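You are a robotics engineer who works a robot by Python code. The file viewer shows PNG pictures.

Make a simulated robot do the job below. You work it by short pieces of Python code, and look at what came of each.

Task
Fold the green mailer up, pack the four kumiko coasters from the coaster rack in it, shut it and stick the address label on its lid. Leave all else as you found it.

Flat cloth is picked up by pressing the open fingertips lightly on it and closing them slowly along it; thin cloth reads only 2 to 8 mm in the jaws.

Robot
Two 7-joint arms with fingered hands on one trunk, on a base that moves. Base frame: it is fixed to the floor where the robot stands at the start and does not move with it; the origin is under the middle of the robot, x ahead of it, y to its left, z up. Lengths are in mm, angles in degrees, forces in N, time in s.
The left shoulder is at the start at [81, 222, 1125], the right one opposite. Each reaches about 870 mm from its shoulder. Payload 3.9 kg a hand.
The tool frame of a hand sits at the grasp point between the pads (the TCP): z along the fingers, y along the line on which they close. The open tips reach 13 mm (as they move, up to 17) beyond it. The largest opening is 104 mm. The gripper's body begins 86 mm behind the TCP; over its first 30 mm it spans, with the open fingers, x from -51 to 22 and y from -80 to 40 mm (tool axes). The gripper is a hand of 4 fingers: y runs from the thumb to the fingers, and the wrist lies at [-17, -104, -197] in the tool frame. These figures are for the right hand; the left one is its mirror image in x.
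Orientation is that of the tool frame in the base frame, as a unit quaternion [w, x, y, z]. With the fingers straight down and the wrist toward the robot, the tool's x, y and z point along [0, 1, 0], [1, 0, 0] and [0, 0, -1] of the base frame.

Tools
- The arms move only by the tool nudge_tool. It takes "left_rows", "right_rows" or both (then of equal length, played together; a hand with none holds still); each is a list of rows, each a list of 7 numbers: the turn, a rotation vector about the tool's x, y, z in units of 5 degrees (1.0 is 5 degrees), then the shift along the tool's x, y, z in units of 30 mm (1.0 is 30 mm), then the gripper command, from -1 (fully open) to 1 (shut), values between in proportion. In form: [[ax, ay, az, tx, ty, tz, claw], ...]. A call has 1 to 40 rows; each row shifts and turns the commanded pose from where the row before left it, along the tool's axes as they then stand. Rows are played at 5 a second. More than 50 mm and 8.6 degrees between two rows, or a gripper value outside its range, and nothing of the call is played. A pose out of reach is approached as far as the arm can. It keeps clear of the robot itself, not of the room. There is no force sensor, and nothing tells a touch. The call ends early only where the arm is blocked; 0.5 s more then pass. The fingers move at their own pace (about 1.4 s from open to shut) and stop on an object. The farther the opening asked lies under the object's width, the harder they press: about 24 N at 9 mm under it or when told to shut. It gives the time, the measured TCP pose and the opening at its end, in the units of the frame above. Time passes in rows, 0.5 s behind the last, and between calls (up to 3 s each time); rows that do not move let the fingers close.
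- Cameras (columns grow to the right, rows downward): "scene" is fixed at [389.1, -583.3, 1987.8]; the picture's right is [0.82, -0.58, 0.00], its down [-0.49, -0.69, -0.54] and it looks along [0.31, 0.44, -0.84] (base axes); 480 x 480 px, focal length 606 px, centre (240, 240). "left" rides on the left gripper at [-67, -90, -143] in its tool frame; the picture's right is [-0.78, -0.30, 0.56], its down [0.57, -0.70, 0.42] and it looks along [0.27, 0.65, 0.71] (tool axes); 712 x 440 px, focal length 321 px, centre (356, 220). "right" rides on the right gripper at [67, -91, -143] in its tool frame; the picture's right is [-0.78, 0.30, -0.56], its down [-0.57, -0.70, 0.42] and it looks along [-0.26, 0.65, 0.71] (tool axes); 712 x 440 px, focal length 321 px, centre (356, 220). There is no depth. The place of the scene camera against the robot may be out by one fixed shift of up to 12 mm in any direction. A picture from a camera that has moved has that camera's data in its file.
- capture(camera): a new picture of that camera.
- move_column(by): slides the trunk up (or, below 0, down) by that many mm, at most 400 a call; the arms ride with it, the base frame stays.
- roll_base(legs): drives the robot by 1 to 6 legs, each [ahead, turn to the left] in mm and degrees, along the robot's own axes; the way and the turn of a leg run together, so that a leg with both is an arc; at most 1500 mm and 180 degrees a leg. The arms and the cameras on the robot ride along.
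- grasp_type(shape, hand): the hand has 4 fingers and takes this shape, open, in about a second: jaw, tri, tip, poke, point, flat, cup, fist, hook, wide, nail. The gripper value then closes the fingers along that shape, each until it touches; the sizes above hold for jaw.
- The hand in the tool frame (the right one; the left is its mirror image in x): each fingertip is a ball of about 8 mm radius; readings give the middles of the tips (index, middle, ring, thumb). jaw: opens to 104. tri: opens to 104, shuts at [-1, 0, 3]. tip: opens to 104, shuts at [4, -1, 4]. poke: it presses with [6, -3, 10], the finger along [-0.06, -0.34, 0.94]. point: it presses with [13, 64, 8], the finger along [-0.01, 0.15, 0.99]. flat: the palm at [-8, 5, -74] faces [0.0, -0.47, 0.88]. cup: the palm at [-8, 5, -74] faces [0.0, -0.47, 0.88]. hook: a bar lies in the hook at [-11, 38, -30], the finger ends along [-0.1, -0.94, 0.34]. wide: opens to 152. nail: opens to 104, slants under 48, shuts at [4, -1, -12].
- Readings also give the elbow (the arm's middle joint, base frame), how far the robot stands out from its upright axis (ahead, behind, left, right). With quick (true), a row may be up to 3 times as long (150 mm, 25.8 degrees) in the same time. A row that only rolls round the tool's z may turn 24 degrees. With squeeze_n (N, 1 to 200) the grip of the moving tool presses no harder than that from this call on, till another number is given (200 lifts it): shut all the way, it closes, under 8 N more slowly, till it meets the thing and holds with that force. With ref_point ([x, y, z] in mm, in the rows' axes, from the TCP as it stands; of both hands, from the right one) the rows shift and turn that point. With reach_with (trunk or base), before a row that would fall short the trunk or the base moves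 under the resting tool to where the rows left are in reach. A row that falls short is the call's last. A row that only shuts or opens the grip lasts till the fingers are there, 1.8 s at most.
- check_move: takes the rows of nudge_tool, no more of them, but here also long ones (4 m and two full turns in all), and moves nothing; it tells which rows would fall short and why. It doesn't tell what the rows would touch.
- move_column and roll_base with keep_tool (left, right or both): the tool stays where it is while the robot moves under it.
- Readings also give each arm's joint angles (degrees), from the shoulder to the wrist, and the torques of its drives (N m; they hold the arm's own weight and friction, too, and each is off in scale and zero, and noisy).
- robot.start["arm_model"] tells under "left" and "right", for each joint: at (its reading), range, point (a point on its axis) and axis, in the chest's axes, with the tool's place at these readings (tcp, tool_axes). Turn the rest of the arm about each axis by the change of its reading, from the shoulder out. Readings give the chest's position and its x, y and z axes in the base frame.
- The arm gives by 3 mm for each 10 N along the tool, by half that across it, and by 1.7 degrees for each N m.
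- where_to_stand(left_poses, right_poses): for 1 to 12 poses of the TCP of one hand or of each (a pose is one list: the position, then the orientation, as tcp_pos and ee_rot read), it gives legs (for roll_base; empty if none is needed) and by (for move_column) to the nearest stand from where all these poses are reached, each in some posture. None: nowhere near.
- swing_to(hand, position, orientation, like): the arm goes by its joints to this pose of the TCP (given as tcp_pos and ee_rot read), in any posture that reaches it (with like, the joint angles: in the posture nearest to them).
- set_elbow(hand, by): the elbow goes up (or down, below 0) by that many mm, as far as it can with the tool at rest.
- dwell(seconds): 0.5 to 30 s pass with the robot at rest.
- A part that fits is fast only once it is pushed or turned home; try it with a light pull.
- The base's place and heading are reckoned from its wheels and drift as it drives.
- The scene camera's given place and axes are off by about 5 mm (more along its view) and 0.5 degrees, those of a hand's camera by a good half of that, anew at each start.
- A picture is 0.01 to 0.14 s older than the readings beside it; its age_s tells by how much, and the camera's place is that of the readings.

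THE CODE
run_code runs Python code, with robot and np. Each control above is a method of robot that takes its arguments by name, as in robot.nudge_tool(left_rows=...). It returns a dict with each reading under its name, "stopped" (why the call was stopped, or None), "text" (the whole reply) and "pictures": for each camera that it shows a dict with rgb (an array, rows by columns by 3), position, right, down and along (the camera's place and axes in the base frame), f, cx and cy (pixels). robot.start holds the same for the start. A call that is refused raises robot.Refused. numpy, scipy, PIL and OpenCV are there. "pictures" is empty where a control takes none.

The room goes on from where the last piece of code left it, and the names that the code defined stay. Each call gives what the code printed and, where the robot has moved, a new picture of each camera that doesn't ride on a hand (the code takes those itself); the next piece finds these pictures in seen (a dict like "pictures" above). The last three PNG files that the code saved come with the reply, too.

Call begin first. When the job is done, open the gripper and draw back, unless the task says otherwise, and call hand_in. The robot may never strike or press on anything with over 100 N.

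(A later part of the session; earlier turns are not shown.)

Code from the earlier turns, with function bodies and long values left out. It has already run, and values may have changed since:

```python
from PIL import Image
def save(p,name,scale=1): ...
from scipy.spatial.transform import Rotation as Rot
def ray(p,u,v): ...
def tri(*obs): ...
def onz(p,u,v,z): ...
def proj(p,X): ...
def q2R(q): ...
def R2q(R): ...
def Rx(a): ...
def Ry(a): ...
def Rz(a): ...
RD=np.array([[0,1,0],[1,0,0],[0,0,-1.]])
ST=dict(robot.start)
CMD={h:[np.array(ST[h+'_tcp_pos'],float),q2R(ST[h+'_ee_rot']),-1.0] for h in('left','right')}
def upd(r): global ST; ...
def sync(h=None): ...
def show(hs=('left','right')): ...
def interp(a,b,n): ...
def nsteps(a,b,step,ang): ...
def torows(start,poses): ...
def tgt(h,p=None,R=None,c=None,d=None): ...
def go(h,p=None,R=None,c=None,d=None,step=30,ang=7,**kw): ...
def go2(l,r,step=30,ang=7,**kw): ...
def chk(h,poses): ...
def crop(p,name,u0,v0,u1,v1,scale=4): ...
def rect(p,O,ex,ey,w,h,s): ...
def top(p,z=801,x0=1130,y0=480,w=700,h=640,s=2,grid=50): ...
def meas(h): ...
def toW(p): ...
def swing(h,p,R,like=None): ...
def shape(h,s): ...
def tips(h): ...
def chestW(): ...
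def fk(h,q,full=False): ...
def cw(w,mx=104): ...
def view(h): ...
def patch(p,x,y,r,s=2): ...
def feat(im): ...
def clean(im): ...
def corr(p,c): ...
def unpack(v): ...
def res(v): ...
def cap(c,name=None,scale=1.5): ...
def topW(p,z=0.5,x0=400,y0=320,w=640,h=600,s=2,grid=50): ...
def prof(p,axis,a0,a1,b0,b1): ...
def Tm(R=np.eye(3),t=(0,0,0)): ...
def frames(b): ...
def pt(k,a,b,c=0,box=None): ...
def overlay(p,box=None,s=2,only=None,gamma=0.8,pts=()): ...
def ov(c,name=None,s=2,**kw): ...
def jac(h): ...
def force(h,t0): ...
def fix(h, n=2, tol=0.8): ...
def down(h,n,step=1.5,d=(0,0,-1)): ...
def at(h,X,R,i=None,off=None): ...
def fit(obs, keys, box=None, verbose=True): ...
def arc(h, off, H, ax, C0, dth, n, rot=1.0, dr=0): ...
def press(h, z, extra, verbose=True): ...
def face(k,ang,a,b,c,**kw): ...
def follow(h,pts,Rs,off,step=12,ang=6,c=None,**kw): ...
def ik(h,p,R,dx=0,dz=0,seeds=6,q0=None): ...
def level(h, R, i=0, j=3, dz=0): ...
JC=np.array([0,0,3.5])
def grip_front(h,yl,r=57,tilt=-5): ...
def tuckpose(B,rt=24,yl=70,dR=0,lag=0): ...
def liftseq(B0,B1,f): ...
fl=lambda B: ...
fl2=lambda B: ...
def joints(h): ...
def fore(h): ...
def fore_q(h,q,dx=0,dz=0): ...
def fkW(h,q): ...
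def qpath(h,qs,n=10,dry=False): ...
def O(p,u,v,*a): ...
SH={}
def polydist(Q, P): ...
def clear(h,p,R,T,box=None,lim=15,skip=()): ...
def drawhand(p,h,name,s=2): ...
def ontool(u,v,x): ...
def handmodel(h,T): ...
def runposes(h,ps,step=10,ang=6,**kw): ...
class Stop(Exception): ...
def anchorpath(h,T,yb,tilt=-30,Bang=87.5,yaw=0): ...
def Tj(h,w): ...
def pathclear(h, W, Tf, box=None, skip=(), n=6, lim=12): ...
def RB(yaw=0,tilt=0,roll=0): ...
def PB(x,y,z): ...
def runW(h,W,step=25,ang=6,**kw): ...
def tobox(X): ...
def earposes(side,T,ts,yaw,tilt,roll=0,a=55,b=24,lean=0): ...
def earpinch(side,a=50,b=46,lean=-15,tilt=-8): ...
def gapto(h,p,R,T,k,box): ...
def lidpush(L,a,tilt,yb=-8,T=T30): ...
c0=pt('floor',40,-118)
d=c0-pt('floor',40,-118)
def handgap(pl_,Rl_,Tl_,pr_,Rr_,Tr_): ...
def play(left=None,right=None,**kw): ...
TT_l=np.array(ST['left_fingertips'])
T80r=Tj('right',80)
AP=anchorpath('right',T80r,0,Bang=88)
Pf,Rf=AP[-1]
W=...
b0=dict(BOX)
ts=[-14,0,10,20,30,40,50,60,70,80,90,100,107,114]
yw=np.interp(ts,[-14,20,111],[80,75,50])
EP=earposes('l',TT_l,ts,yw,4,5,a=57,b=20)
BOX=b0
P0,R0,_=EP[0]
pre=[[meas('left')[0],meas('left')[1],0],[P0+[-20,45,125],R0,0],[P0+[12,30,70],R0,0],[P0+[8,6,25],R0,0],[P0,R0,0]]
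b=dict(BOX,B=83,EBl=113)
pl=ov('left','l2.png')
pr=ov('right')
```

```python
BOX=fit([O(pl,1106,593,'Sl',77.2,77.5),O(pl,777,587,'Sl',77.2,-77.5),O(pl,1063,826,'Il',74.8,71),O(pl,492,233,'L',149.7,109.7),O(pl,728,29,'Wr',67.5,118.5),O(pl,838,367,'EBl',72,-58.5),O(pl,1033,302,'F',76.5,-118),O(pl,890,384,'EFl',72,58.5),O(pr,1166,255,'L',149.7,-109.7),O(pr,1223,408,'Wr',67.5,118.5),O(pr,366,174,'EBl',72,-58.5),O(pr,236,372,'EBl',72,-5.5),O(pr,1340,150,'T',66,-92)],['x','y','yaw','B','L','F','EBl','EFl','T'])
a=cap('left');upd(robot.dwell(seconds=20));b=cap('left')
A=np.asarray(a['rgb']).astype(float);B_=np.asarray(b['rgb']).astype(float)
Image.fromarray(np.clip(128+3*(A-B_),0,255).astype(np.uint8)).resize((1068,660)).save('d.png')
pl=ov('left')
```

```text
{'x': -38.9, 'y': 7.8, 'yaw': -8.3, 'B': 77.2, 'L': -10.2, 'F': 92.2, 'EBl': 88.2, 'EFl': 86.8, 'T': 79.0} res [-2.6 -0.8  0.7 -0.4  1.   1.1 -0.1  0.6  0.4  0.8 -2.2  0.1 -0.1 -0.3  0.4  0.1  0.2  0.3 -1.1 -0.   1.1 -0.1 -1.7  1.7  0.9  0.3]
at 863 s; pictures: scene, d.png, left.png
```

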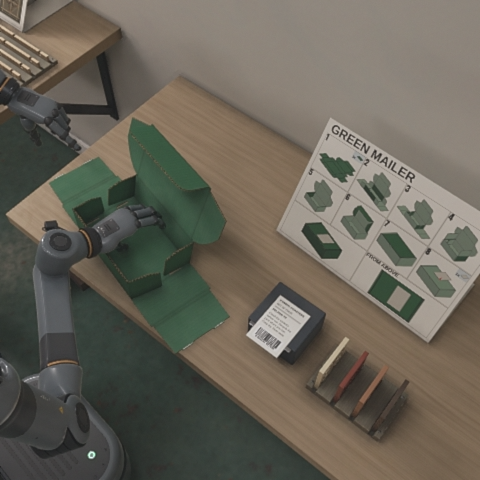

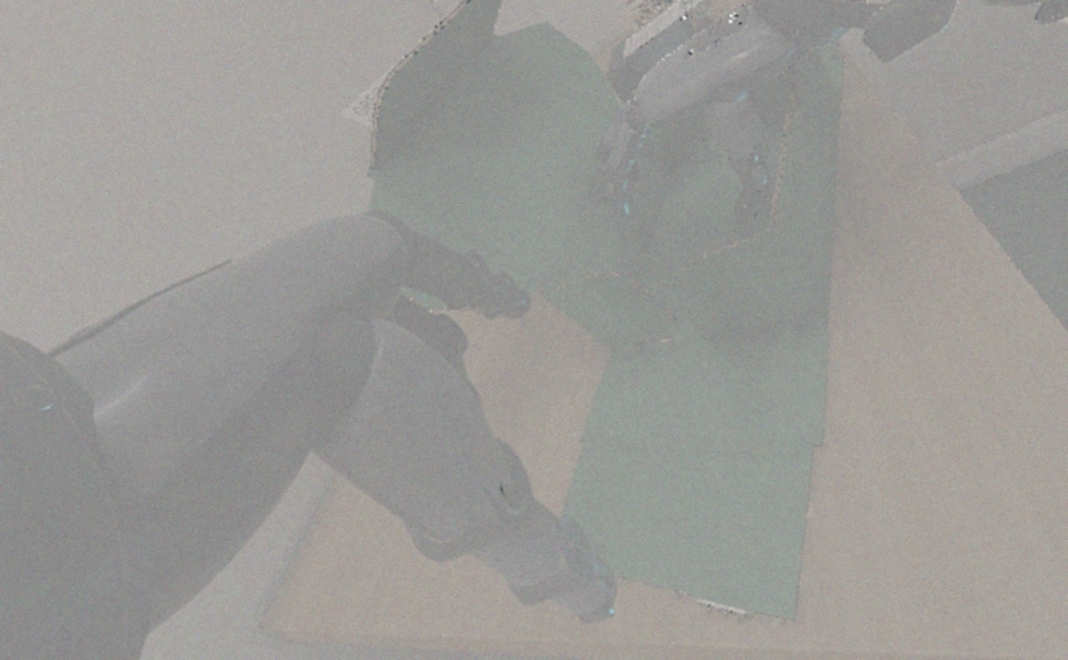

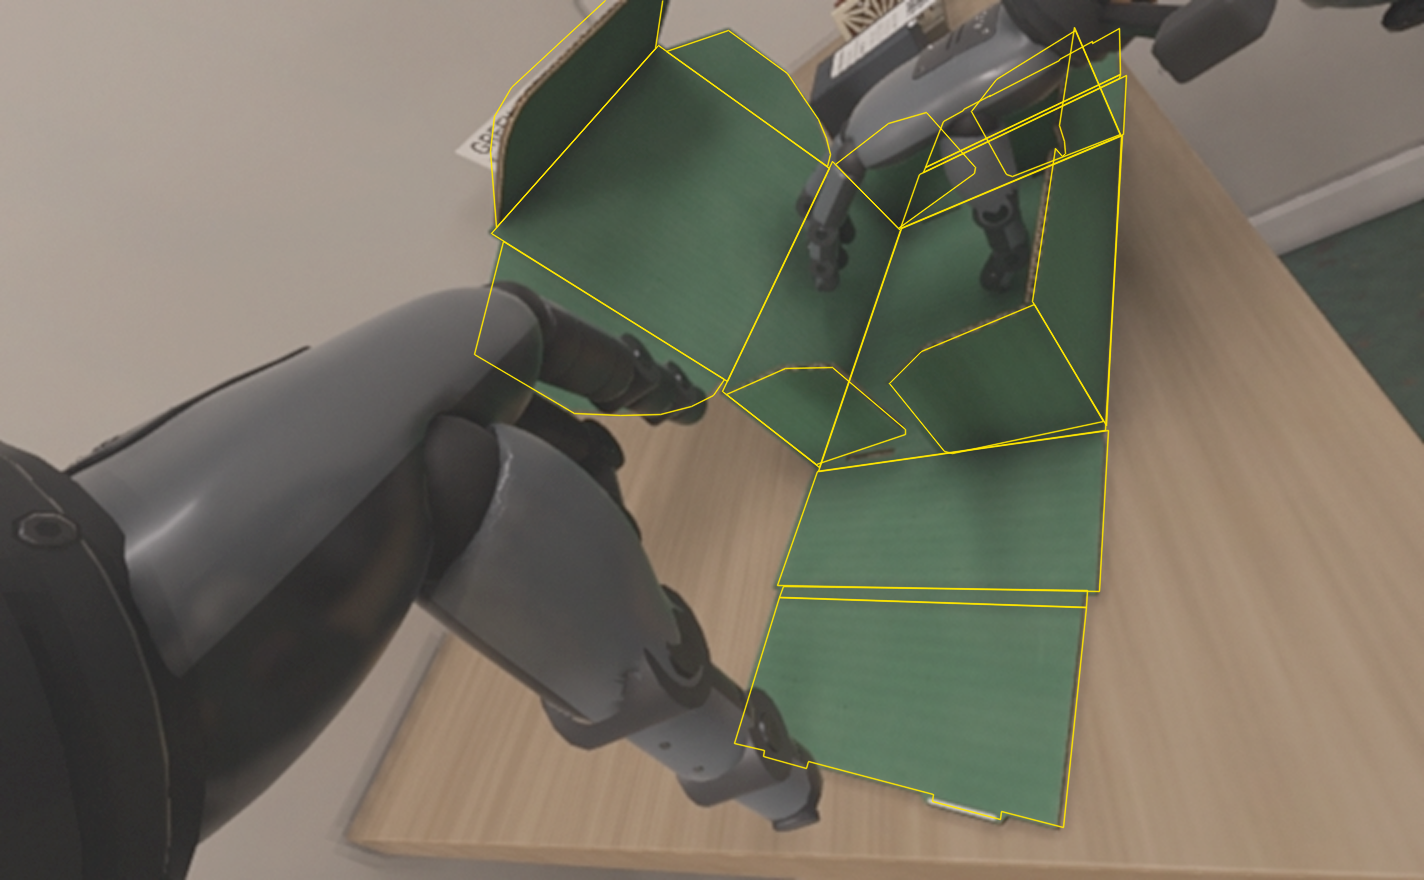

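```python
BOX['T']=83
PTr=SH['point'];PTl=PTr*[-1,1,1]
def sidebox(s,S,PI,**kw): return dict(BOX,**{'S'+s:S,'P'+s:PI*0.52,'I'+s:PI*0.48},**kw)
for dx in (0,-50):
  for dz in (0,-60):
    print('dx',dx,'dz',dz)
    R=Rz(BOX['yaw']+5)@Ry(-5)@RD
    for zz in (0,75): print('  grip',ik('right',pt('F',57,40)+[0,0,zz],R,dx=dx,dz=dz,q0=[0,35,-10,125,40,-65,-10],seeds=1))
    for yaw in (-50,-70,-90):
        R=RB(yaw,-30);e=ik('left',PB(-35,265,8)-R@PTl[0],R,dx=dx,dz=dz,seeds=2);print('  left',yaw,e,[x.round() for x in fore_q('left',e[1],dx,dz)])
```

```text
dx 0 dz 0
  grip (0.0, array([ -8. ,   7.1, -50.6, 118.9, -33.2, -80.7,  48.4]), 25.1)
  grip (0.0, array([ -4.7,  -0.1, -49.7, 125.8, -34.4, -92. ,  39.4]), 18.2)
  left -50 (0.0, array([ -2.7,  55.1, -10.1,  84.9, 126.7, -54.8, -90.8]), 37.3) [array([-123.,  476.,  154.]), array([-451.,  458.,  251.])]
  left -70 (0.0, array([ 16.5,  47.8, -12.6,  61.8, 119.2, -82.1, -99.6]), 32.9) [array([-40., 497., 153.]), array([-363.,  427.,  242.])]
  left -90 (6.1, array([  44.4,   33.8,   -4.2,   20.5,   90.4, -106.7, -120.1]), 8.3) [array([ 49., 481., 152.]), array([-239.,  350.,  282.])]
dx 0 dz -60
  grip (0.0, array([ -5.9,   1.2, -49.8, 124.6, -34.2, -89.5,  40.9]), 19.4)
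  grip (0.0, array([   1.4,   -6.5,  -48.4,  128.9,  -35.6, -102.1,   33.3]), 12.9)
  left -50 (0.0, array([ -7.3,  59.3,  -3.4,  95.2, 125.2, -54.2, -81.8]), 38.8) [array([-132.,  471.,  154.]), array([-469.,  472.,  211.])]
  left -70 (0.0, array([ 12.9,  55.5, -11.7,  74.1, 124.8, -79.3, -92. ]), 35.7) [array([-48., 495., 154.]), array([-384.,  454.,  205.])]
  left -90 (0.0, array([  43.8,   53.3,  -46.8,   42.8,  138.4,  -97. , -111.7]), 18.0) [array([ 49., 484., 150.]), array([-269.,  415.,  257.])]
dx -50 dz 0
  grip (0.0, array([ -0.3,   4.8, -45.4, 112.3, -27.7, -80.1,  47.1]), 27.8)
  grip (0.0, array([  5.1,   1.1, -44.1, 119.4, -26.3, -92.2,  41.3]), 22.8)
  left -50 (0.0, array([  7.6,  50.2, -11.6,  74.7, 121.8, -58.6, -89.3]), 42.2) [array([-125.,  475.,  154.]), array([-454.,  440.,  238.])]
  left -70 (0.0, array([  31.6,   41.2,  -12.8,   40.4,  112.7,  -87.9, -104.4]), 27.1) [array([-35., 498., 152.]), array([-343.,  391.,  255.])]
  left -90 (29.3, array([  47.2,   33.4,   -6.1,   20.5,   90.4, -100.3, -118.7]), 14.7) [array([ 18., 466., 173.]), array([-279.,  344.,  292.])]
dx -50 dz -60
  grip (0.0, array([  4.6,   3.3, -44.9, 118.5, -25.6, -90.3,  43.6]), 24.7)
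  grip (0.0, array([  11.5,   -3.3,  -41.8,  122.7,  -26. , -102. ,   36.8]), 13.0)
  left -50 (0.0, array([  3.9,  55.5,  -7.4,  85.9, 121.4, -57.1, -80.2]), 42.6) [array([-133.,  471.,  153.]), array([-472.,  459.,  198.])]
  left -70 (0.0, array([ 25.1,  48.9, -12.7,  59.2, 118.7, -84.5, -93.3]), 30.5) [array([-46., 495., 154.]), array([-378.,  425.,  203.])]
  left -90 (13.0, array([  51.1,   35.3,   -3.7,   20.5,   90.3, -107.6, -113.9]), 7.4) [array([ 33., 477., 160.]), array([-270.,  348.,  252.])]
at 863 s; pictures: none, as the robot has not moved
```

```python
go('right',d=[0,0,20],step=6);sync('right')
Rg=Rz(BOX['yaw']+5)@Ry(-5)@RD;G=pt('F',57,42)
W=[[meas('right')[0],meas('right')[1],80],[PB(15,-5,75),RB(0,-28),50],[PB(0,-20,125),RB(3,-18),46],[G+[0,0,62]-Rg@JC,Rg,46],[G-Rg@JC,Rg,46]]
pathclear('right',W,lambda w:Tj('right',w));chk('right',W[1:])
runW('right',W[1:4],step=22);runW('right',W[4:],step=14);fix('right');print(tobox(tips('right')))
go('right',c=1.0,squeeze_n=24);go('right');print(ST['right_fingertips']);show(['right']);sync('right')
shape('left','point');PTl=np.array(ST['left_fingertips']);print(PTl)
pl=ov('left');pr=ov('right')
```

```text
[-25.   1.  75.] {'floor': (10, 'thumb'), 'F': (11, 'thumb')} ik 0.0 35.8 fore [-232.   31.  146.] elb [-412. -260.  137.]
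[-42. -12. 125.] {} ik 0.0 27.8 fore [-229.   23.  238.] elb [-409. -250.  137.]
[-119.  -23.  122.] {} ik 0.0 17.9 fore [-267.   16.  282.] elb [-481. -203.  131.]
[-119.  -23.   60.] {} ik 0.0 22.9 fore [-275.    7.  214.] elb [-476. -257.  132.]
every row is in reach
right fingertips at the last pose, as now bent (base frame): [[601.0, 132.0, 860.0], [604.0, 110.0, 860.0], [607.0, 87.0, 863.0], [507.0, 109.0, 853.0]]
[[ -44.6  -28.3   59.6]
 [ -42.8  -49.5   59.1]
 [ -41.   -69.8   61.2]
 [-105.   -43.7   54. ]]
[[6.3, 5.7, 3.3], [-10.9, 3.7, 4.0], [-29.9, 1.9, 0.6], [0.5, -9.0, 3.0]]
right p [-117.8  -21.9   59.9] err [ 1.1  1.1 -0. ] rerr [-0.2 -0.2 -0.1] w 0.2 q [  0.3  16.9 -55.6 121.7 -26.6 -86.2  58.4]
t 875.9 stopped None
[[-13.3  61.7   1.6]
 [ 10.7  -8.1 -50.9]
 [ 30.3  -9.9 -58. ]
 [-20.5  31.8 -27.2]]
at 878 s; pictures: scene, left.png, right.png
```

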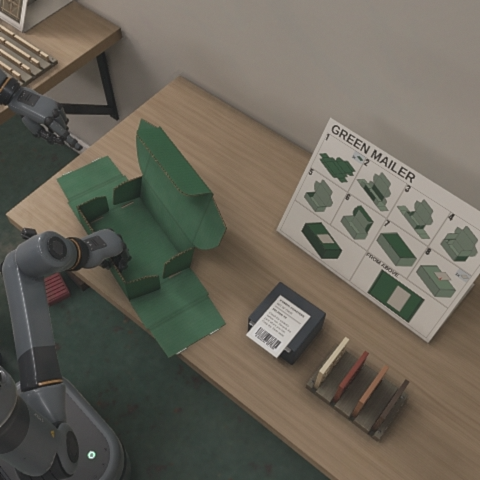

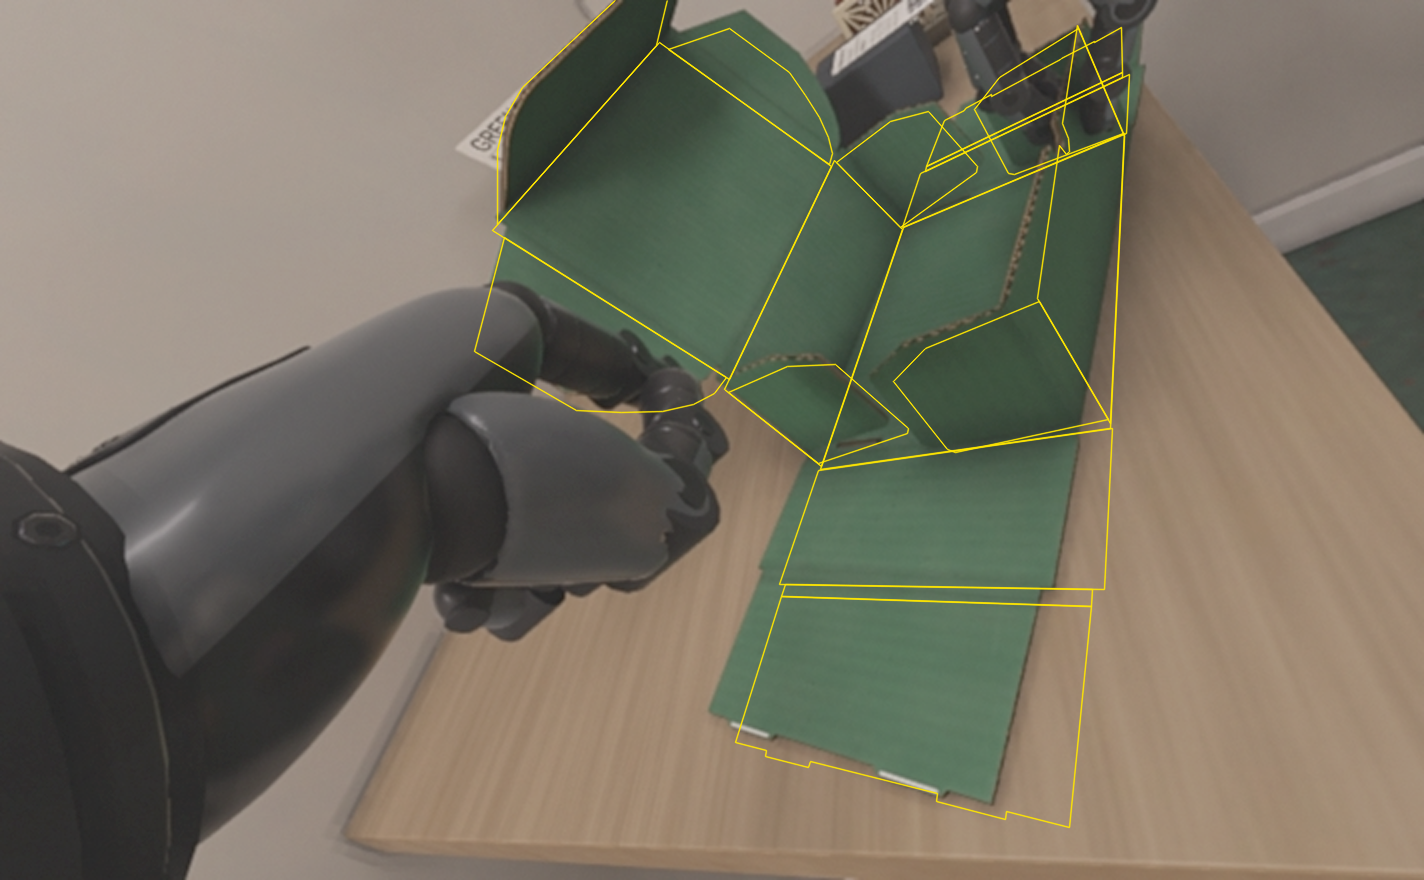

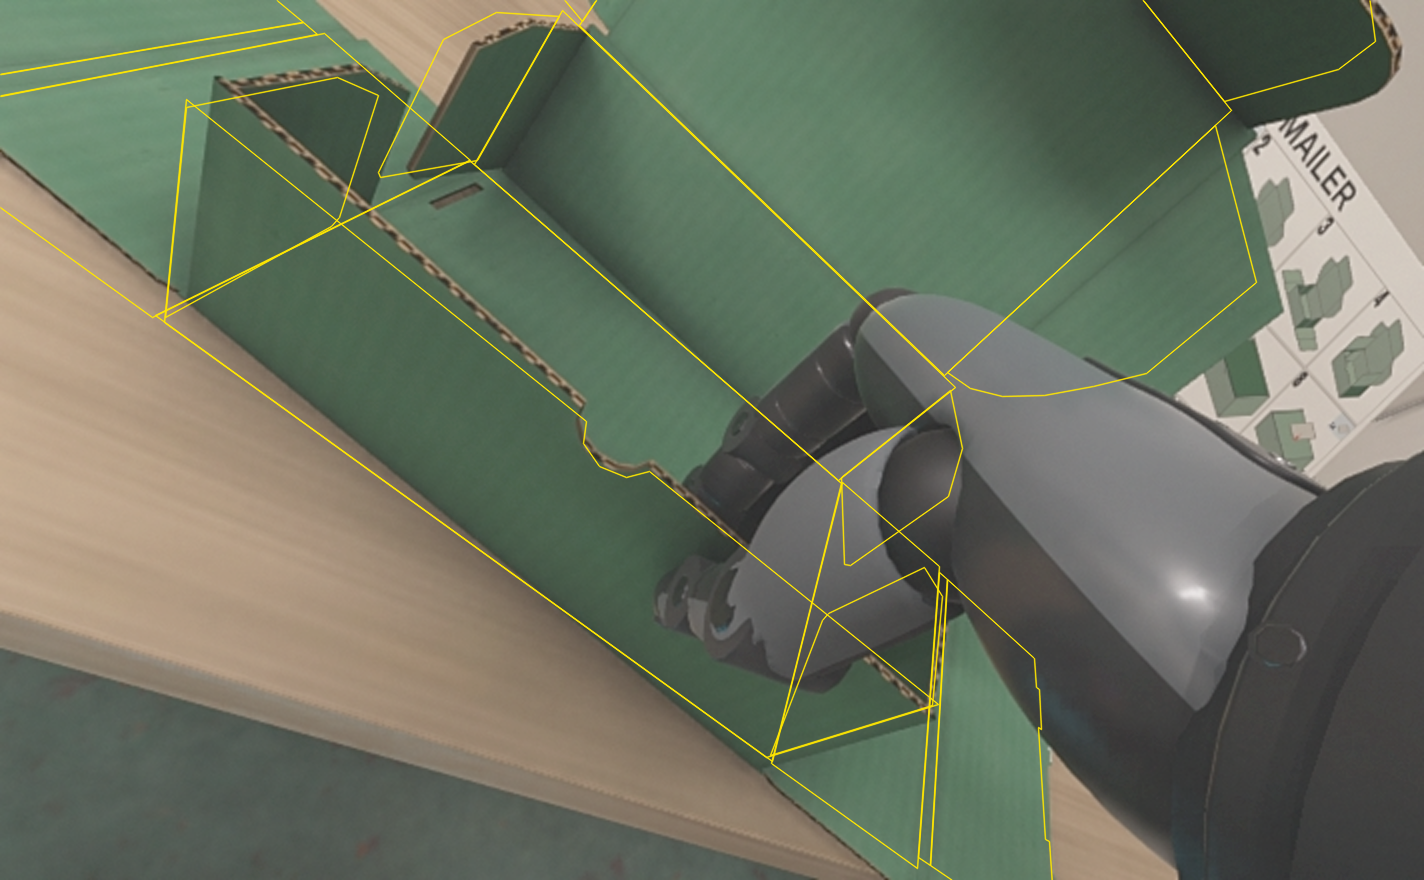

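```python
Gp=meas('right')[0]+meas('right')[1]@JC
play(right=arc('right',JC,Gp,[0,0,1],None,9,6));go('right',d=[6,0,0],step=6)
c0=pt('F',57,42);BOX['yaw']=-4.5;d=c0+[6,0,0]-pt('F',57,42);BOX['x']+=d[0];BOX['y']+=d[1]
pl=ov('left');pr=ov('right');show()
```

```text
code22:18: RuntimeWarning: invalid value encountered in scalar divide
  out.append([H+va+Q@vr*(1+dr*i/n/np.linalg.norm(vr))+shift-Rn@off,Rn,c])
Traceback (most recent call last):
  File "code125", line 2, in <module>
    play(right=arc('right',JC,Gp,[0,0,1],None,9,6));go('right',d=[6,0,0],step=6)
    ~~~~^^^^^^^^^^^^^^^^^^^^^^^^^^^^^^^^^^^^^^^^^^^
  File "code117", line 8, in play
    r=upd(robot.nudge_tool(**args,**kw))
          ~~~~~~~~~~~~~~~~^^^^^^^^^^^^^
Refused: NaN is not a number from -50 to 50
at 878 s; pictures: none, as the robot has not moved
```

```python
Rn=Rz(9)@meas('right')[1];go('right',p=Gp+[6,0,0]-Rn@JC,R=Rn,step=3,ang=1.5)
c0=pt('F',57,42);BOX['yaw']=-4.5;d=c0+[6,0,0]-pt('F',57,42);BOX['x']+=d[0];BOX['y']+=d[1]
pl=ov('left');pr=ov('right');show()
```

```text
left p [-18.9 271.5 129.7] err [ 1.1  1.5 -0.3] rerr [ 0.3  0.2 -0.5] w 0.0 q [  5.8  72.8 -12.1 110.6 112.2 -49.7 -52.5]
right p [-111.2  -23.3   60.3] err [ 0.6 -1.4  0.4] rerr [-0.1  0.5 -0.2] w 0.2 q [  1.4  20.5 -53.8 123.7 -19.6 -81.3  51.7]
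t 879.1 stopped None
at 879 s; pictures: scene, left.png, right.png
```

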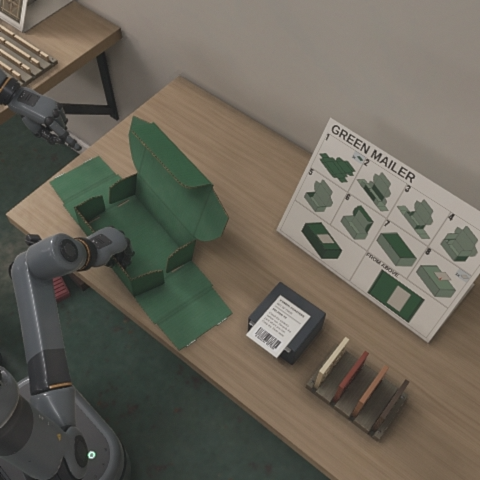

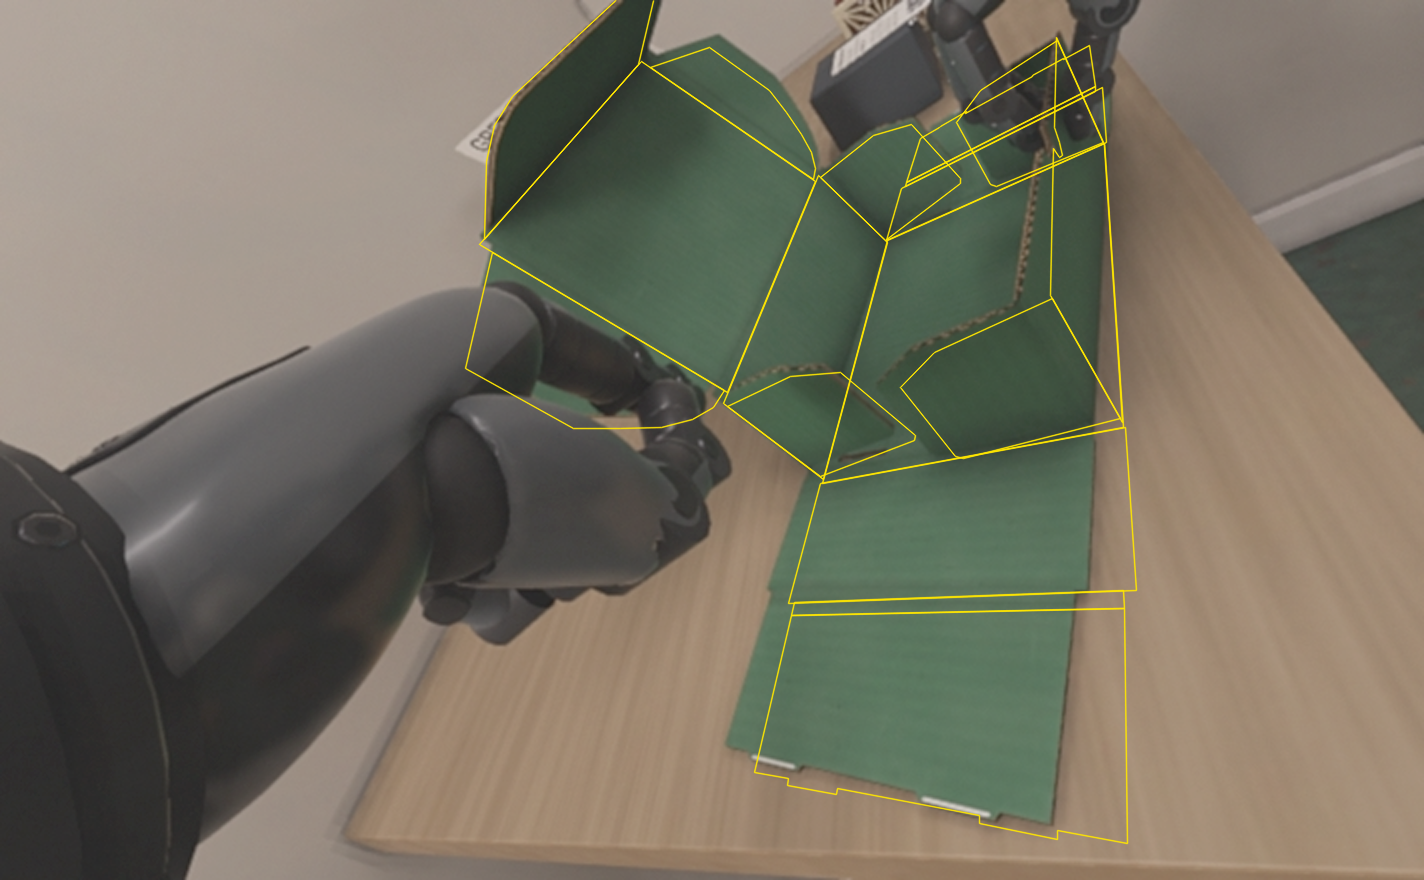

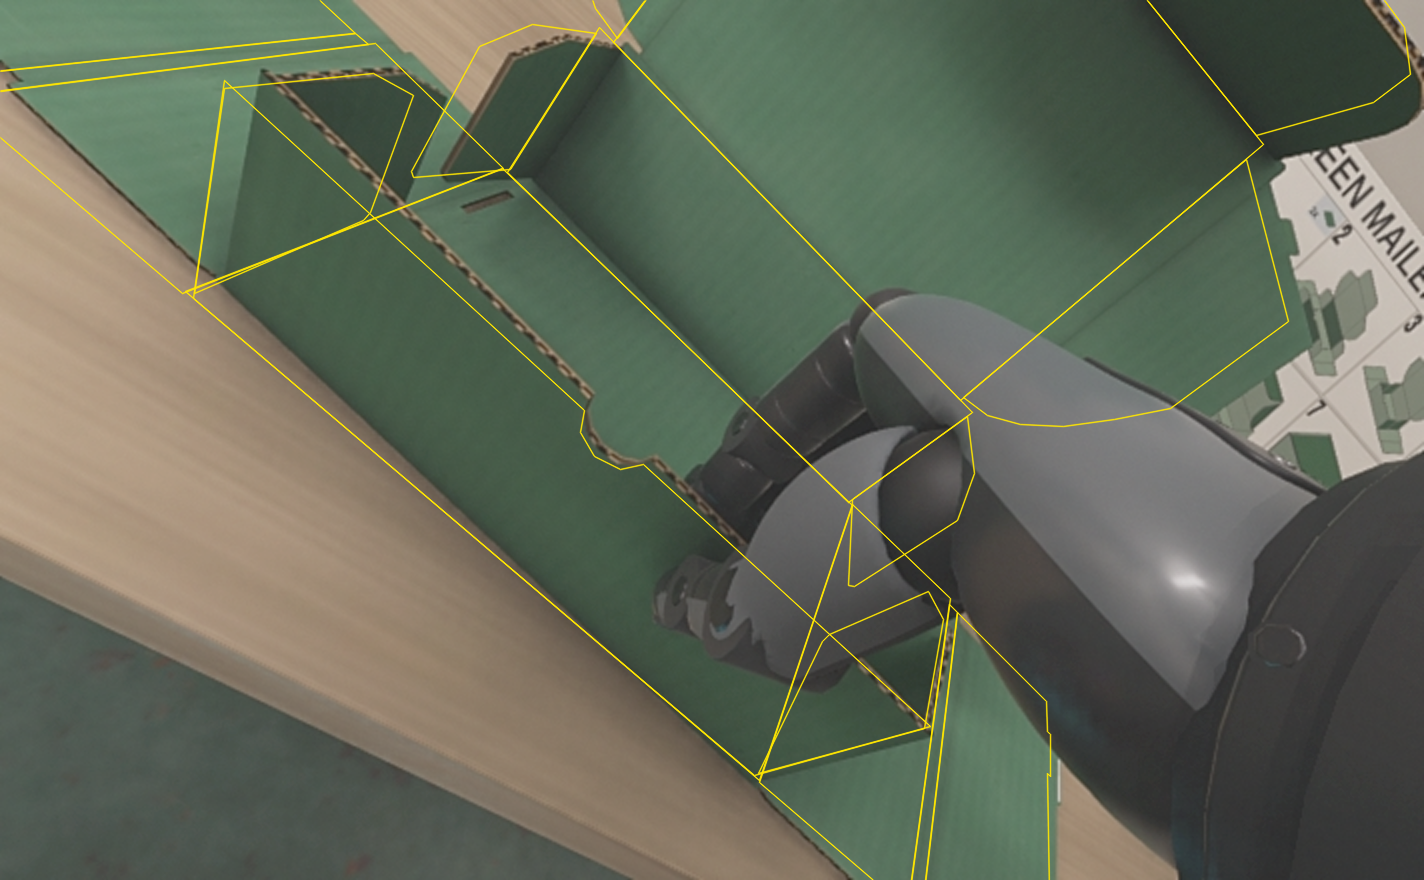

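```python
BOX=fit([O(pl,1088,588,'Sl',77.2,77.5),O(pl,769,590,'Sl',77.2,-77.5),O(pl,1051,821,'Il',74.8,71),O(pl,727,745,'Il',74.8,-71),O(pl,483,235,'L',149.7,109.7),O(pl,717,35,'Wr',67.5,118.5),O(pl,828,366,'EBl',72,-58.5),O(pl,1018,304,'F',76.5,-118),O(pl,878,384,'EFl',72,58.5),O(pr,265,73,'F',76.5,-118),O(pr,512,55,'EBl',72,-58.5),O(pr,930,733,'F',76.5,118),O(pr,760,780,'F',0,118),O(pr,590,395,'F',76.5,-10)],['x','y','yaw','B','L','F','EBl','EFl'])
BOX0=dict(BOX);G0=[CMD['right'][0].copy(),CMD['right'][1].copy()]
ey=Rz(BOX['yaw'])[:,1];ex=Rz(BOX['yaw'])[:,0]
Hb=pt('floor',76.6,-121)
def lifted(pitch,roll):
    Q=Rot.from_rotvec(ex*np.radians(roll)).as_matrix()@Rot.from_rotvec(ey*np.radians(pitch)).as_matrix()
    c=Hb+Q@(pt('floor',0,0,box=BOX0)-Hb)
    return [Hb+Q@(G0[0]-Hb),Q@G0[1]],dict(BOX0,x=c[0],y=c[1],z=c[2],pitch=pitch,roll=roll)
pose,bl=lifted(9,4);print(pose[0]-G0[0],pt('Il',74.8,45,box=bl),pt('Ir',74.8,71,box=bl))
runposes('right',[pose],step=5,ang=2);show(['right'])
pl=ov('left',box=bl);ps=ov('scene',box=bl)
```

```text
{'x': -30.1, 'y': 8.4, 'yaw': -7.6, 'B': 77.8, 'L': -9.8, 'F': 91.3, 'EBl': 88.9, 'EFl': 87.3} res [-0.8  1.6 -0.  -0.3  0.6  2.6 -0.5  0.9 -0.1  0.3  1.3  0.2 -1.6  2.1  1.3  0.   0.8  0.2  1.3  1.2  0.3  1.5 -0.2  0.3 -3.4 -1.2  2.4  2.9]
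[10.4 -7.5 28.7] [-33.4 289.3  46.2] [   0.3 -278.4  -10.5]
right p [-99.6 -30.8  88.7] err [ 1.7 -1.3  0.1] rerr [0.2 0.  0.1] w 0.2 q [  4.7  18.4 -45.  127.2  -3.6 -88.3  46.4]
t 880.8 stopped None
at 881 s; pictures: scene, left.png, scene.png
```

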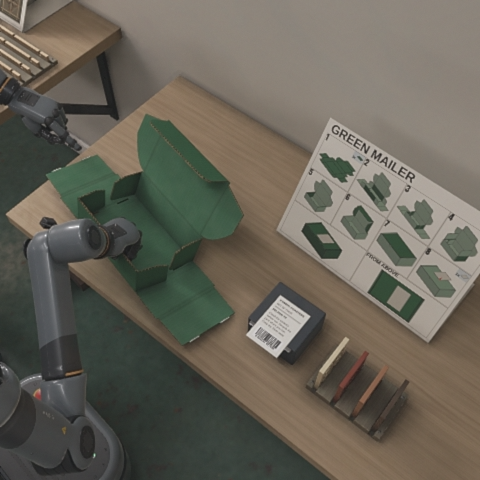

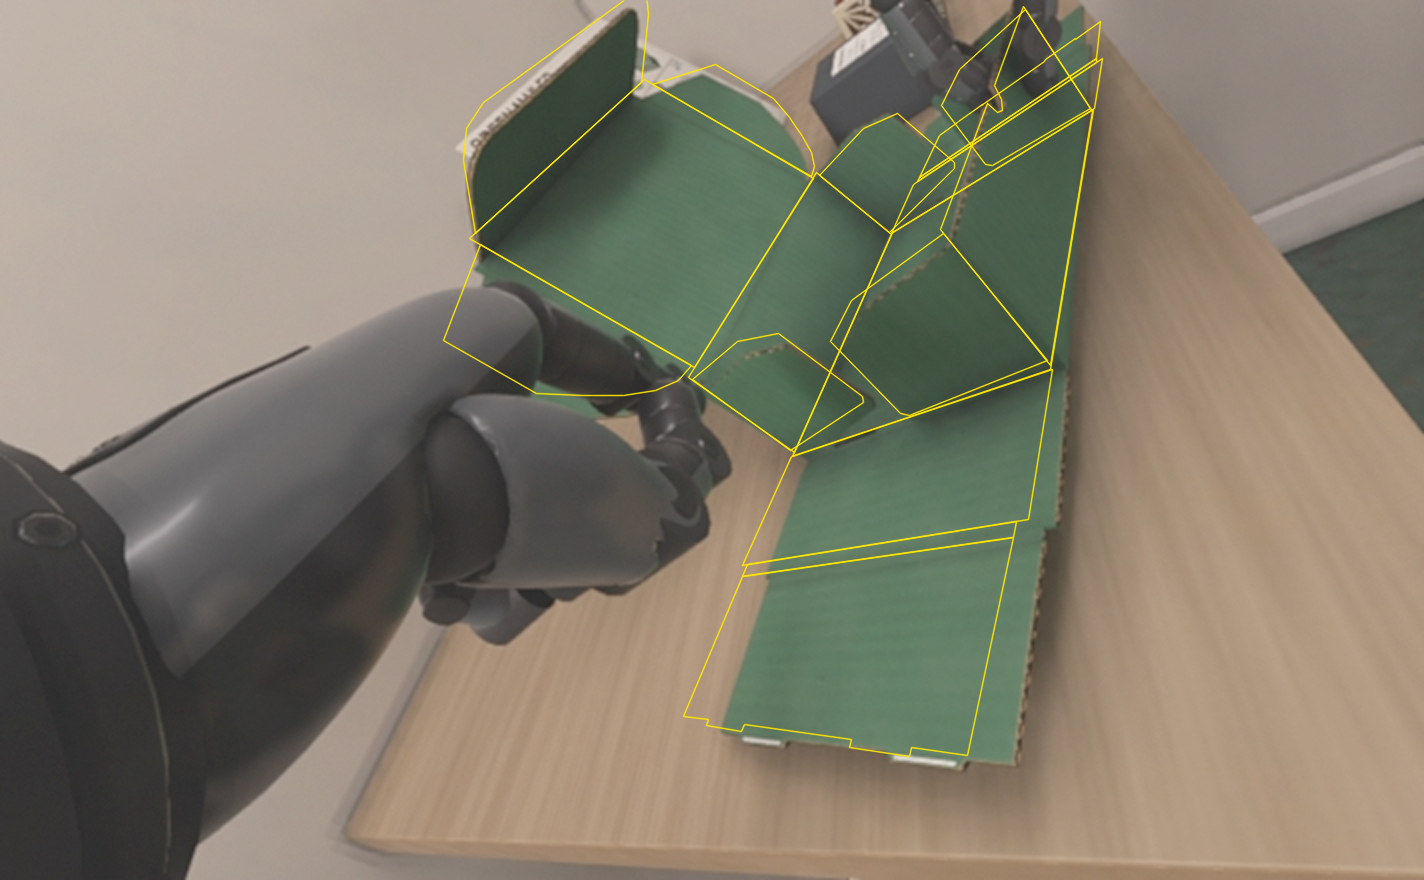

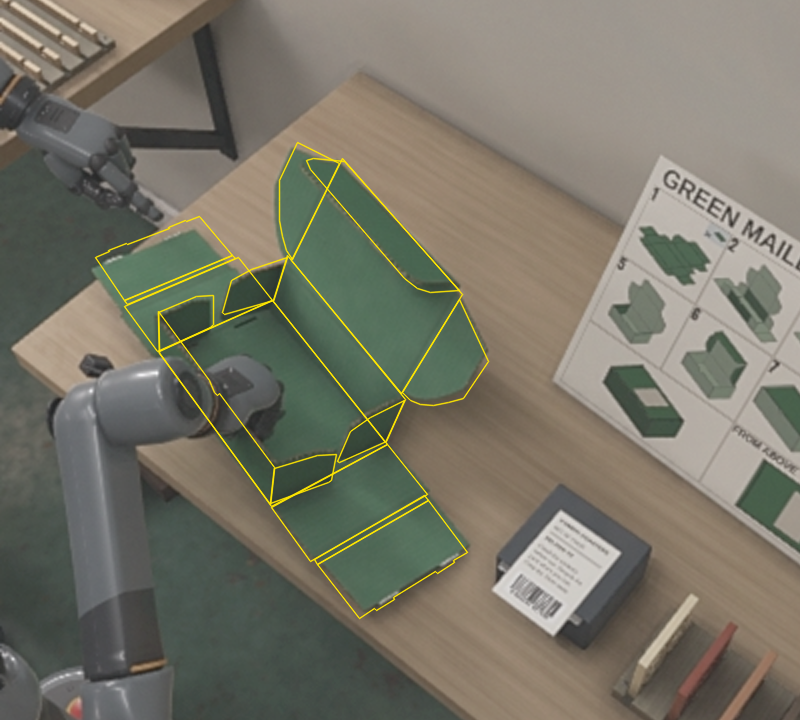

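```python
def OS(p,u,v,*a): return (p,u/2,v/2+40)+a
bl=fit([O(pl,1060,526,'Sl',77.2,77.5),O(pl,766,577,'Sl',77.2,-77.5),O(pl,1019,765,'Il',74.8,71),O(pl,722,734,'Il',74.8,-71),O(pl,1068,370,'Sl',0,77.5),O(pl,808,457,'Sl',0,-77.5),O(pl,952,248,'F',76.5,-118),O(pl,790,346,'EBl',72,-58.5),O(pl,475,268,'L',149.7,109.7),O(pl,634,97,'L',149.7,-109.7),OS(ps,91,268,'Il',74.8,71),OS(ps,196,229,'Il',74.8,-71),OS(ps,271,503,'F',0,118),OS(ps,274,468,'F',76.5,118),OS(ps,405,400,'B',77.2,-118)],['x','y','z','yaw','pitch','roll','Sl','F','B','L'],box=bl)
for b in (71,45,0,-71): print(b,pt('Il',74.8,b,box=bl))
print(pt('floor',76.6,121,box=bl),pt('floor',76.6,-121,box=bl))
```

```text
{'x': -32.1, 'y': 4.6, 'z': 17.5, 'yaw': -6.8, 'pitch': 9.9, 'roll': 1.3, 'Sl': -0.1, 'F': 93.2, 'B': 76.8, 'L': -11.1} res [-0.3  0.2  0.7 -0.8 -0.2  1.6 -0.7 -1.5  1.5  0.6 -0.2  2.8 -0.3 -2.2  0.3 -0.9  0.4  0.7  0.7 -0.6  1.4  1.1  0.5 -0.2  0.6  1.4  1.8 -2.   0.6 -1.7]
71 [-67.4 290.5  35.7]
45 [-42.  287.5  31.2]
0 [  2.1 282.2  23.5]
-71 [ 71.5 274.   11.3]
[ 57.6 115.7   7. ] [  28.  -124.4    1.6]
at 881 s; pictures: none, as the robot has not moved
```

```python
pose,_=lifted(13,4);runposes('right',[pose],step=5,ang=2)
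pl=cap('left');ps=cap('scene')
Q=Rot.from_rotvec(ey*np.radians(4)).as_matrix();c=Hb+Q@(np.array([bl['x'],bl['y'],bl['z']])-Hb);bl2=dict(bl,x=c[0],y=c[1],z=c[2],pitch=bl['pitch']+4)
Image.fromarray(overlay(pl,box=bl2)).save('l.png')
for b in (71,45,0): print(b,pt('Il',74.8,b,box=bl2))
def sidepush(h,s,T,S,PI,a,b,yaw,tilt,box=None,gap=0):
    g=1 if s=='l' else -1;bx=dict(box or BOX,**{'S'+s:S,'P'+s:PI*0.52,'I'+s:PI*0.48});R=RB(-g*yaw,tilt);c=-40.
    for i in range(8): c+=gapto(h,pt('I'+s,a,g*b,c,box=bx)-R@T[0],R,T,'I'+s,bx)-gap
    return [pt('I'+s,a,g*b,c,box=bx)-R@T[0],R,bx]
PTl=np.array(ST['left_fingertips'])
Rl=RB(-68,-30);E=pt('Il',77,50,box=bl2)
for d in (-25,0,10,15,20):
    X=np.array([E[0],E[1],8.5])+Rl[:,1]*[1,1,0]/np.linalg.norm(Rl[:2,1])*d
    print(d,X,clear('left',X-Rl@PTl[0],Rl,PTl,bl2,lim=30))
SP=[(11,9,60,-30),(20,18,60,-30),(30,27,59,-30),(40,36,58,-30),(50,45,57,-28),(60,54,56,-25),(70,63,55,-22),(80,72,55,-18),(88,82,55,-14),(90,95,55,-10),(90,110,55,-8)]
for S,PI,a,t in SP:
    P,R,bx=sidepush('left','l',PTl,S,PI,a,42,68,t);print(S,PI,(P+R@PTl[0]).round(),clear('left',P,R,PTl,bx),ik('left',P,R,seeds=1)[::2],handgap(P,R,PTl,G0[0],G0[1],Tj('right',0)))
```

```text
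71 [-64.5 290.2  45.9]
45 [-39.5 287.2  39.6]
0 [  3.9 282.   28.8]
-25 [-50.2 314.1   8.5] {'table': (-3, 'thumb')}
0 [-44.  289.9   8.5] {'Il': (12, 'idx'), 'table': (-3, 'thumb')}
10 [-41.5 280.2   8.5] {'Il': (5, 'idx'), 'table': (-3, 'thumb')}
15 [-40.3 275.4   8.5] {'Il': (1, 'idx'), 'table': (-3, 'thumb')}
20 [-39.  270.6   8.5] {'Il': (-3, 'idx'), 'table': (-3, 'thumb')}
11 9 [-36. 279.  17.] {'Il': (0, 'idx'), 'table': (5, 'thumb')} (0.0, 36.9) 284
20 18 [-38. 267.  56.] {'Il': (0, 'idx')} (0.0, 37.8) 264
30 27 [-41. 245.  87.] {'Il': (0, 'idx')} (0.0, 34.0) 239
40 36 [-44. 219. 109.] {'Il': (0, 'idx')} (0.0, 35.9) 213
50 45 [-48. 190. 123.] {'Il': (0, 'idx')} (0.0, 40.5) 183
60 54 [-52. 158. 128.] {'Il': (0, 'idx')} (0.0, 33.6) 152
70 63 [-56. 128. 126.] {'Il': (0, 'idx')} (0.0, 28.5) 122
80 72 [-60. 100. 116.] {'Il': (0, 'idx')} (0.0, 24.5) 94
88 82 [-63.  80. 101.] {'Il': (0, 'idx')} (0.0, 22.8) 73
90 95 [-64.  73.  86.] {'Il': (0, 'idx')} (0.0, 22.7) 67
90 110 [-64.  73.  71.] {'F': (13, 'thumb'), 'Sl': (13, 'thumb'), 'Pl': (9, 'thumb'), 'Il': (0, 'idx')} (0.0, 23.7) 71
at 882 s; pictures: scene, l.png
```

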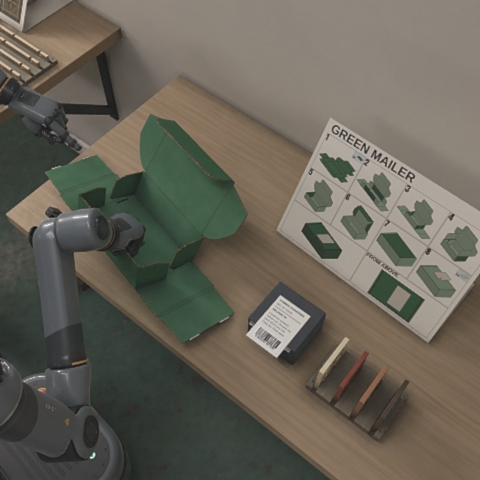

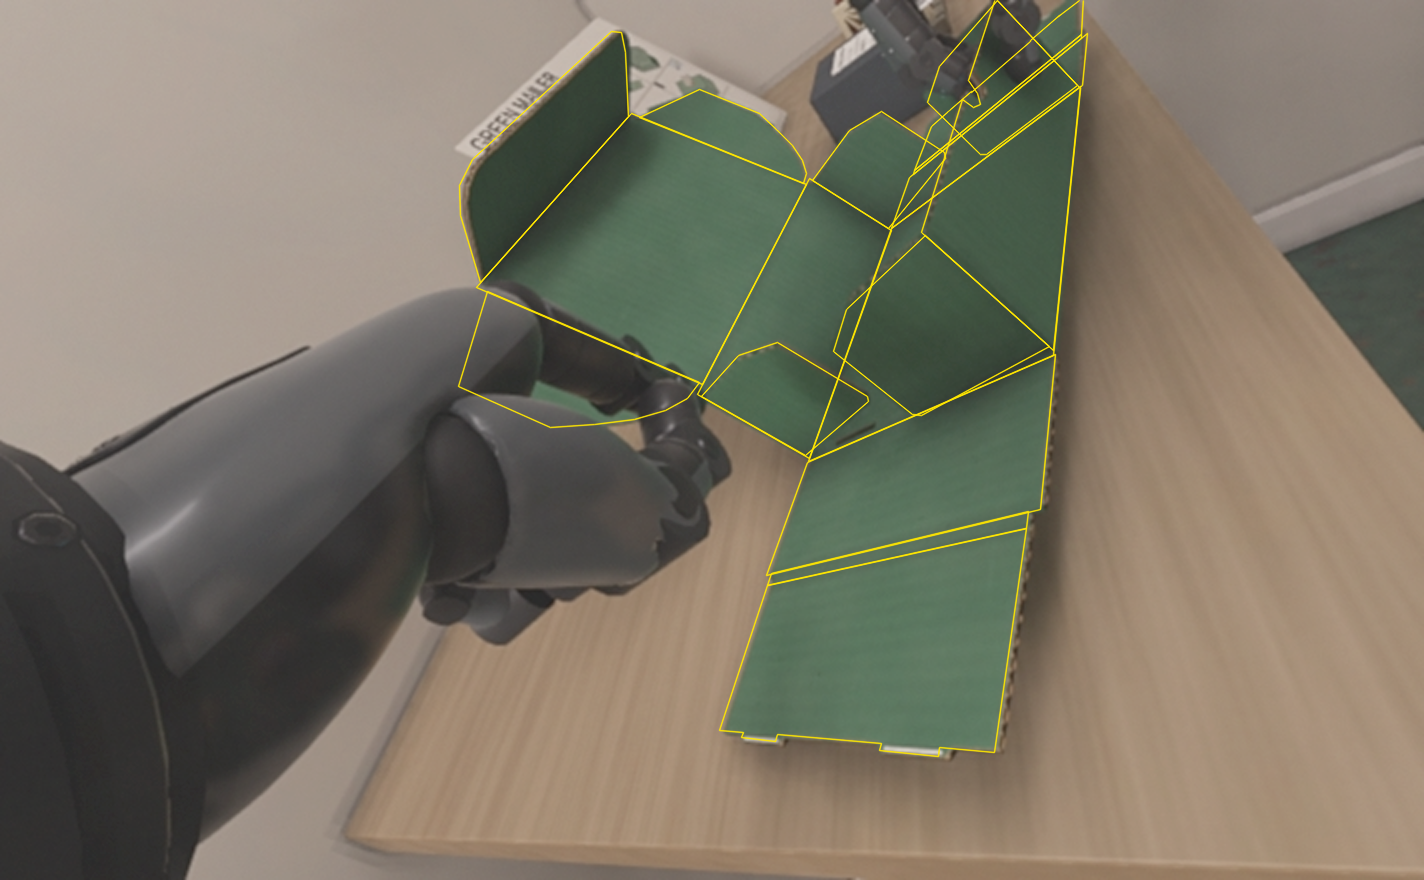

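```python
u=Rl[:,1]*[1,1,0]/np.linalg.norm(Rl[:2,1]);X0=np.array([E[0],E[1],10.])
pts=[X0-u*40+[0,0,100],X0-u*30+[0,0,30],X0-u*22,X0+u*14]
chk('left',[[X-Rl@PTl[0],Rl] for X in pts])
follow('left',pts[:2],Rl,PTl[0],step=25);follow('left',pts[2:3],Rl,PTl[0],step=10);fix('left');print(tips('left'),fore('left'))
follow('left',pts[3:],Rl,PTl[0],step=7);print(tips('left'))
pl=ov('left',box=bl2);ps=ov('scene',box=bl2)
```

```text
every row is in reach
left fingertips at the last pose, as now bent (base frame): [[577.0, 423.0, 810.0], [562.0, 511.0, 829.0], [577.0, 523.0, 832.0], [555.0, 456.0, 821.0]]
STOPPED stopped in row 1 (left hand): the arm was blocked; the commanded pose is now the measured one  []
left p [-40.6 368.1  -4.2] err [20.8  0.4 24. ] rerr [ 0.7 -2.3 -0.5] w 0.0 q [  13.4   51.7   -9.1   62.8  122.1  -83.3 -101.4]
right p [-98.7 -33.1  98.8] err [-3.4 -2.1  0.6] rerr [ 0.4  0.1 -0.2] w 0.2 q [  7.8  16.  -42.  126.4   1.5 -93.7  45.1]
t 886.3 stopped stopped in row 1 (left hand): the arm was blocked; the commanded pose is now the measured one
Traceback (most recent call last):
  File "code130", line 4, in <module>
    follow('left',pts[:2],Rl,PTl[0],step=25);follow('left',pts[2:3],Rl,PTl[0],step=10);fix('left');print(tips('left'),fore('left'))
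                                                                                       ~~~^^^^^^^^
  File "code16", line 50, in fix
    go(h,d=e)
    ~~^^^^^^^
  File "code3", line 54, in go
    return play(**{h:interp(CMD[h],b,n)},**kw)
  File "code117", line 12, in play
    print('STOPPED',r['stopped'],head,[l for l in r['text'].split('\n') if 'short' in l]);show();sync();raise Stop(r['stopped'])
                                                                                                        ^^^^^^^^^^^^^^^^^^^^^^^^
Stop: stopped in row 1 (left hand): the arm was blocked; the commanded pose is now the measured one
at 886 s; pictures: scene
```

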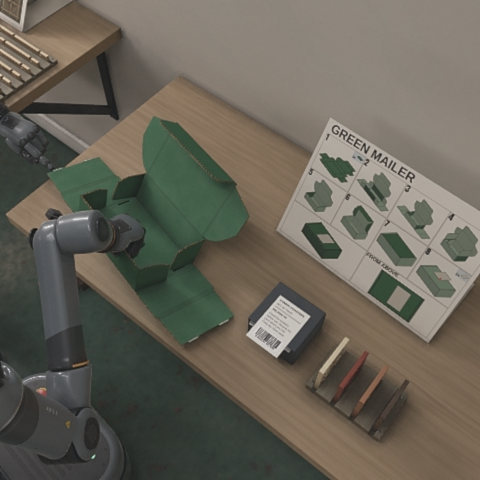

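```python
print(tips('left'),fore('left'),joints('left')[0]);print(ST['left_fingertips'],ST['left_joint torques'])
pl=ov('left',box=bl2);ps=cap('scene');crop(ps,'s.png',0,80,140,240,7)
```

```text
[[-39.9 314.2  22.3]
 [-40.2 403.5  41.9]
 [-22.4 411.9  45.4]
 [-57.  350.5  32.6]] [-58.9 532.2 170.7] [[-469.7  150.6  419.5]
 [-464.5  219.9  420.3]
 [-447.5  287.5  368.6]
 [-378.6  440.   250.9]
 [-281.8  485.2  213.6]
 [ -74.1  552.7  114.7]
 [ -61.2  503.8   93.2]]
[[-11.2, 58.9, 2.8], [10.8, -7.0, -56.7], [30.2, -8.9, -61.0], [-18.6, 30.1, -26.0]] [1.36, 5.06, 2.29, -1.16, 0.97, -0.18, 0.03]
at 887 s; pictures: left.png, s.png
```

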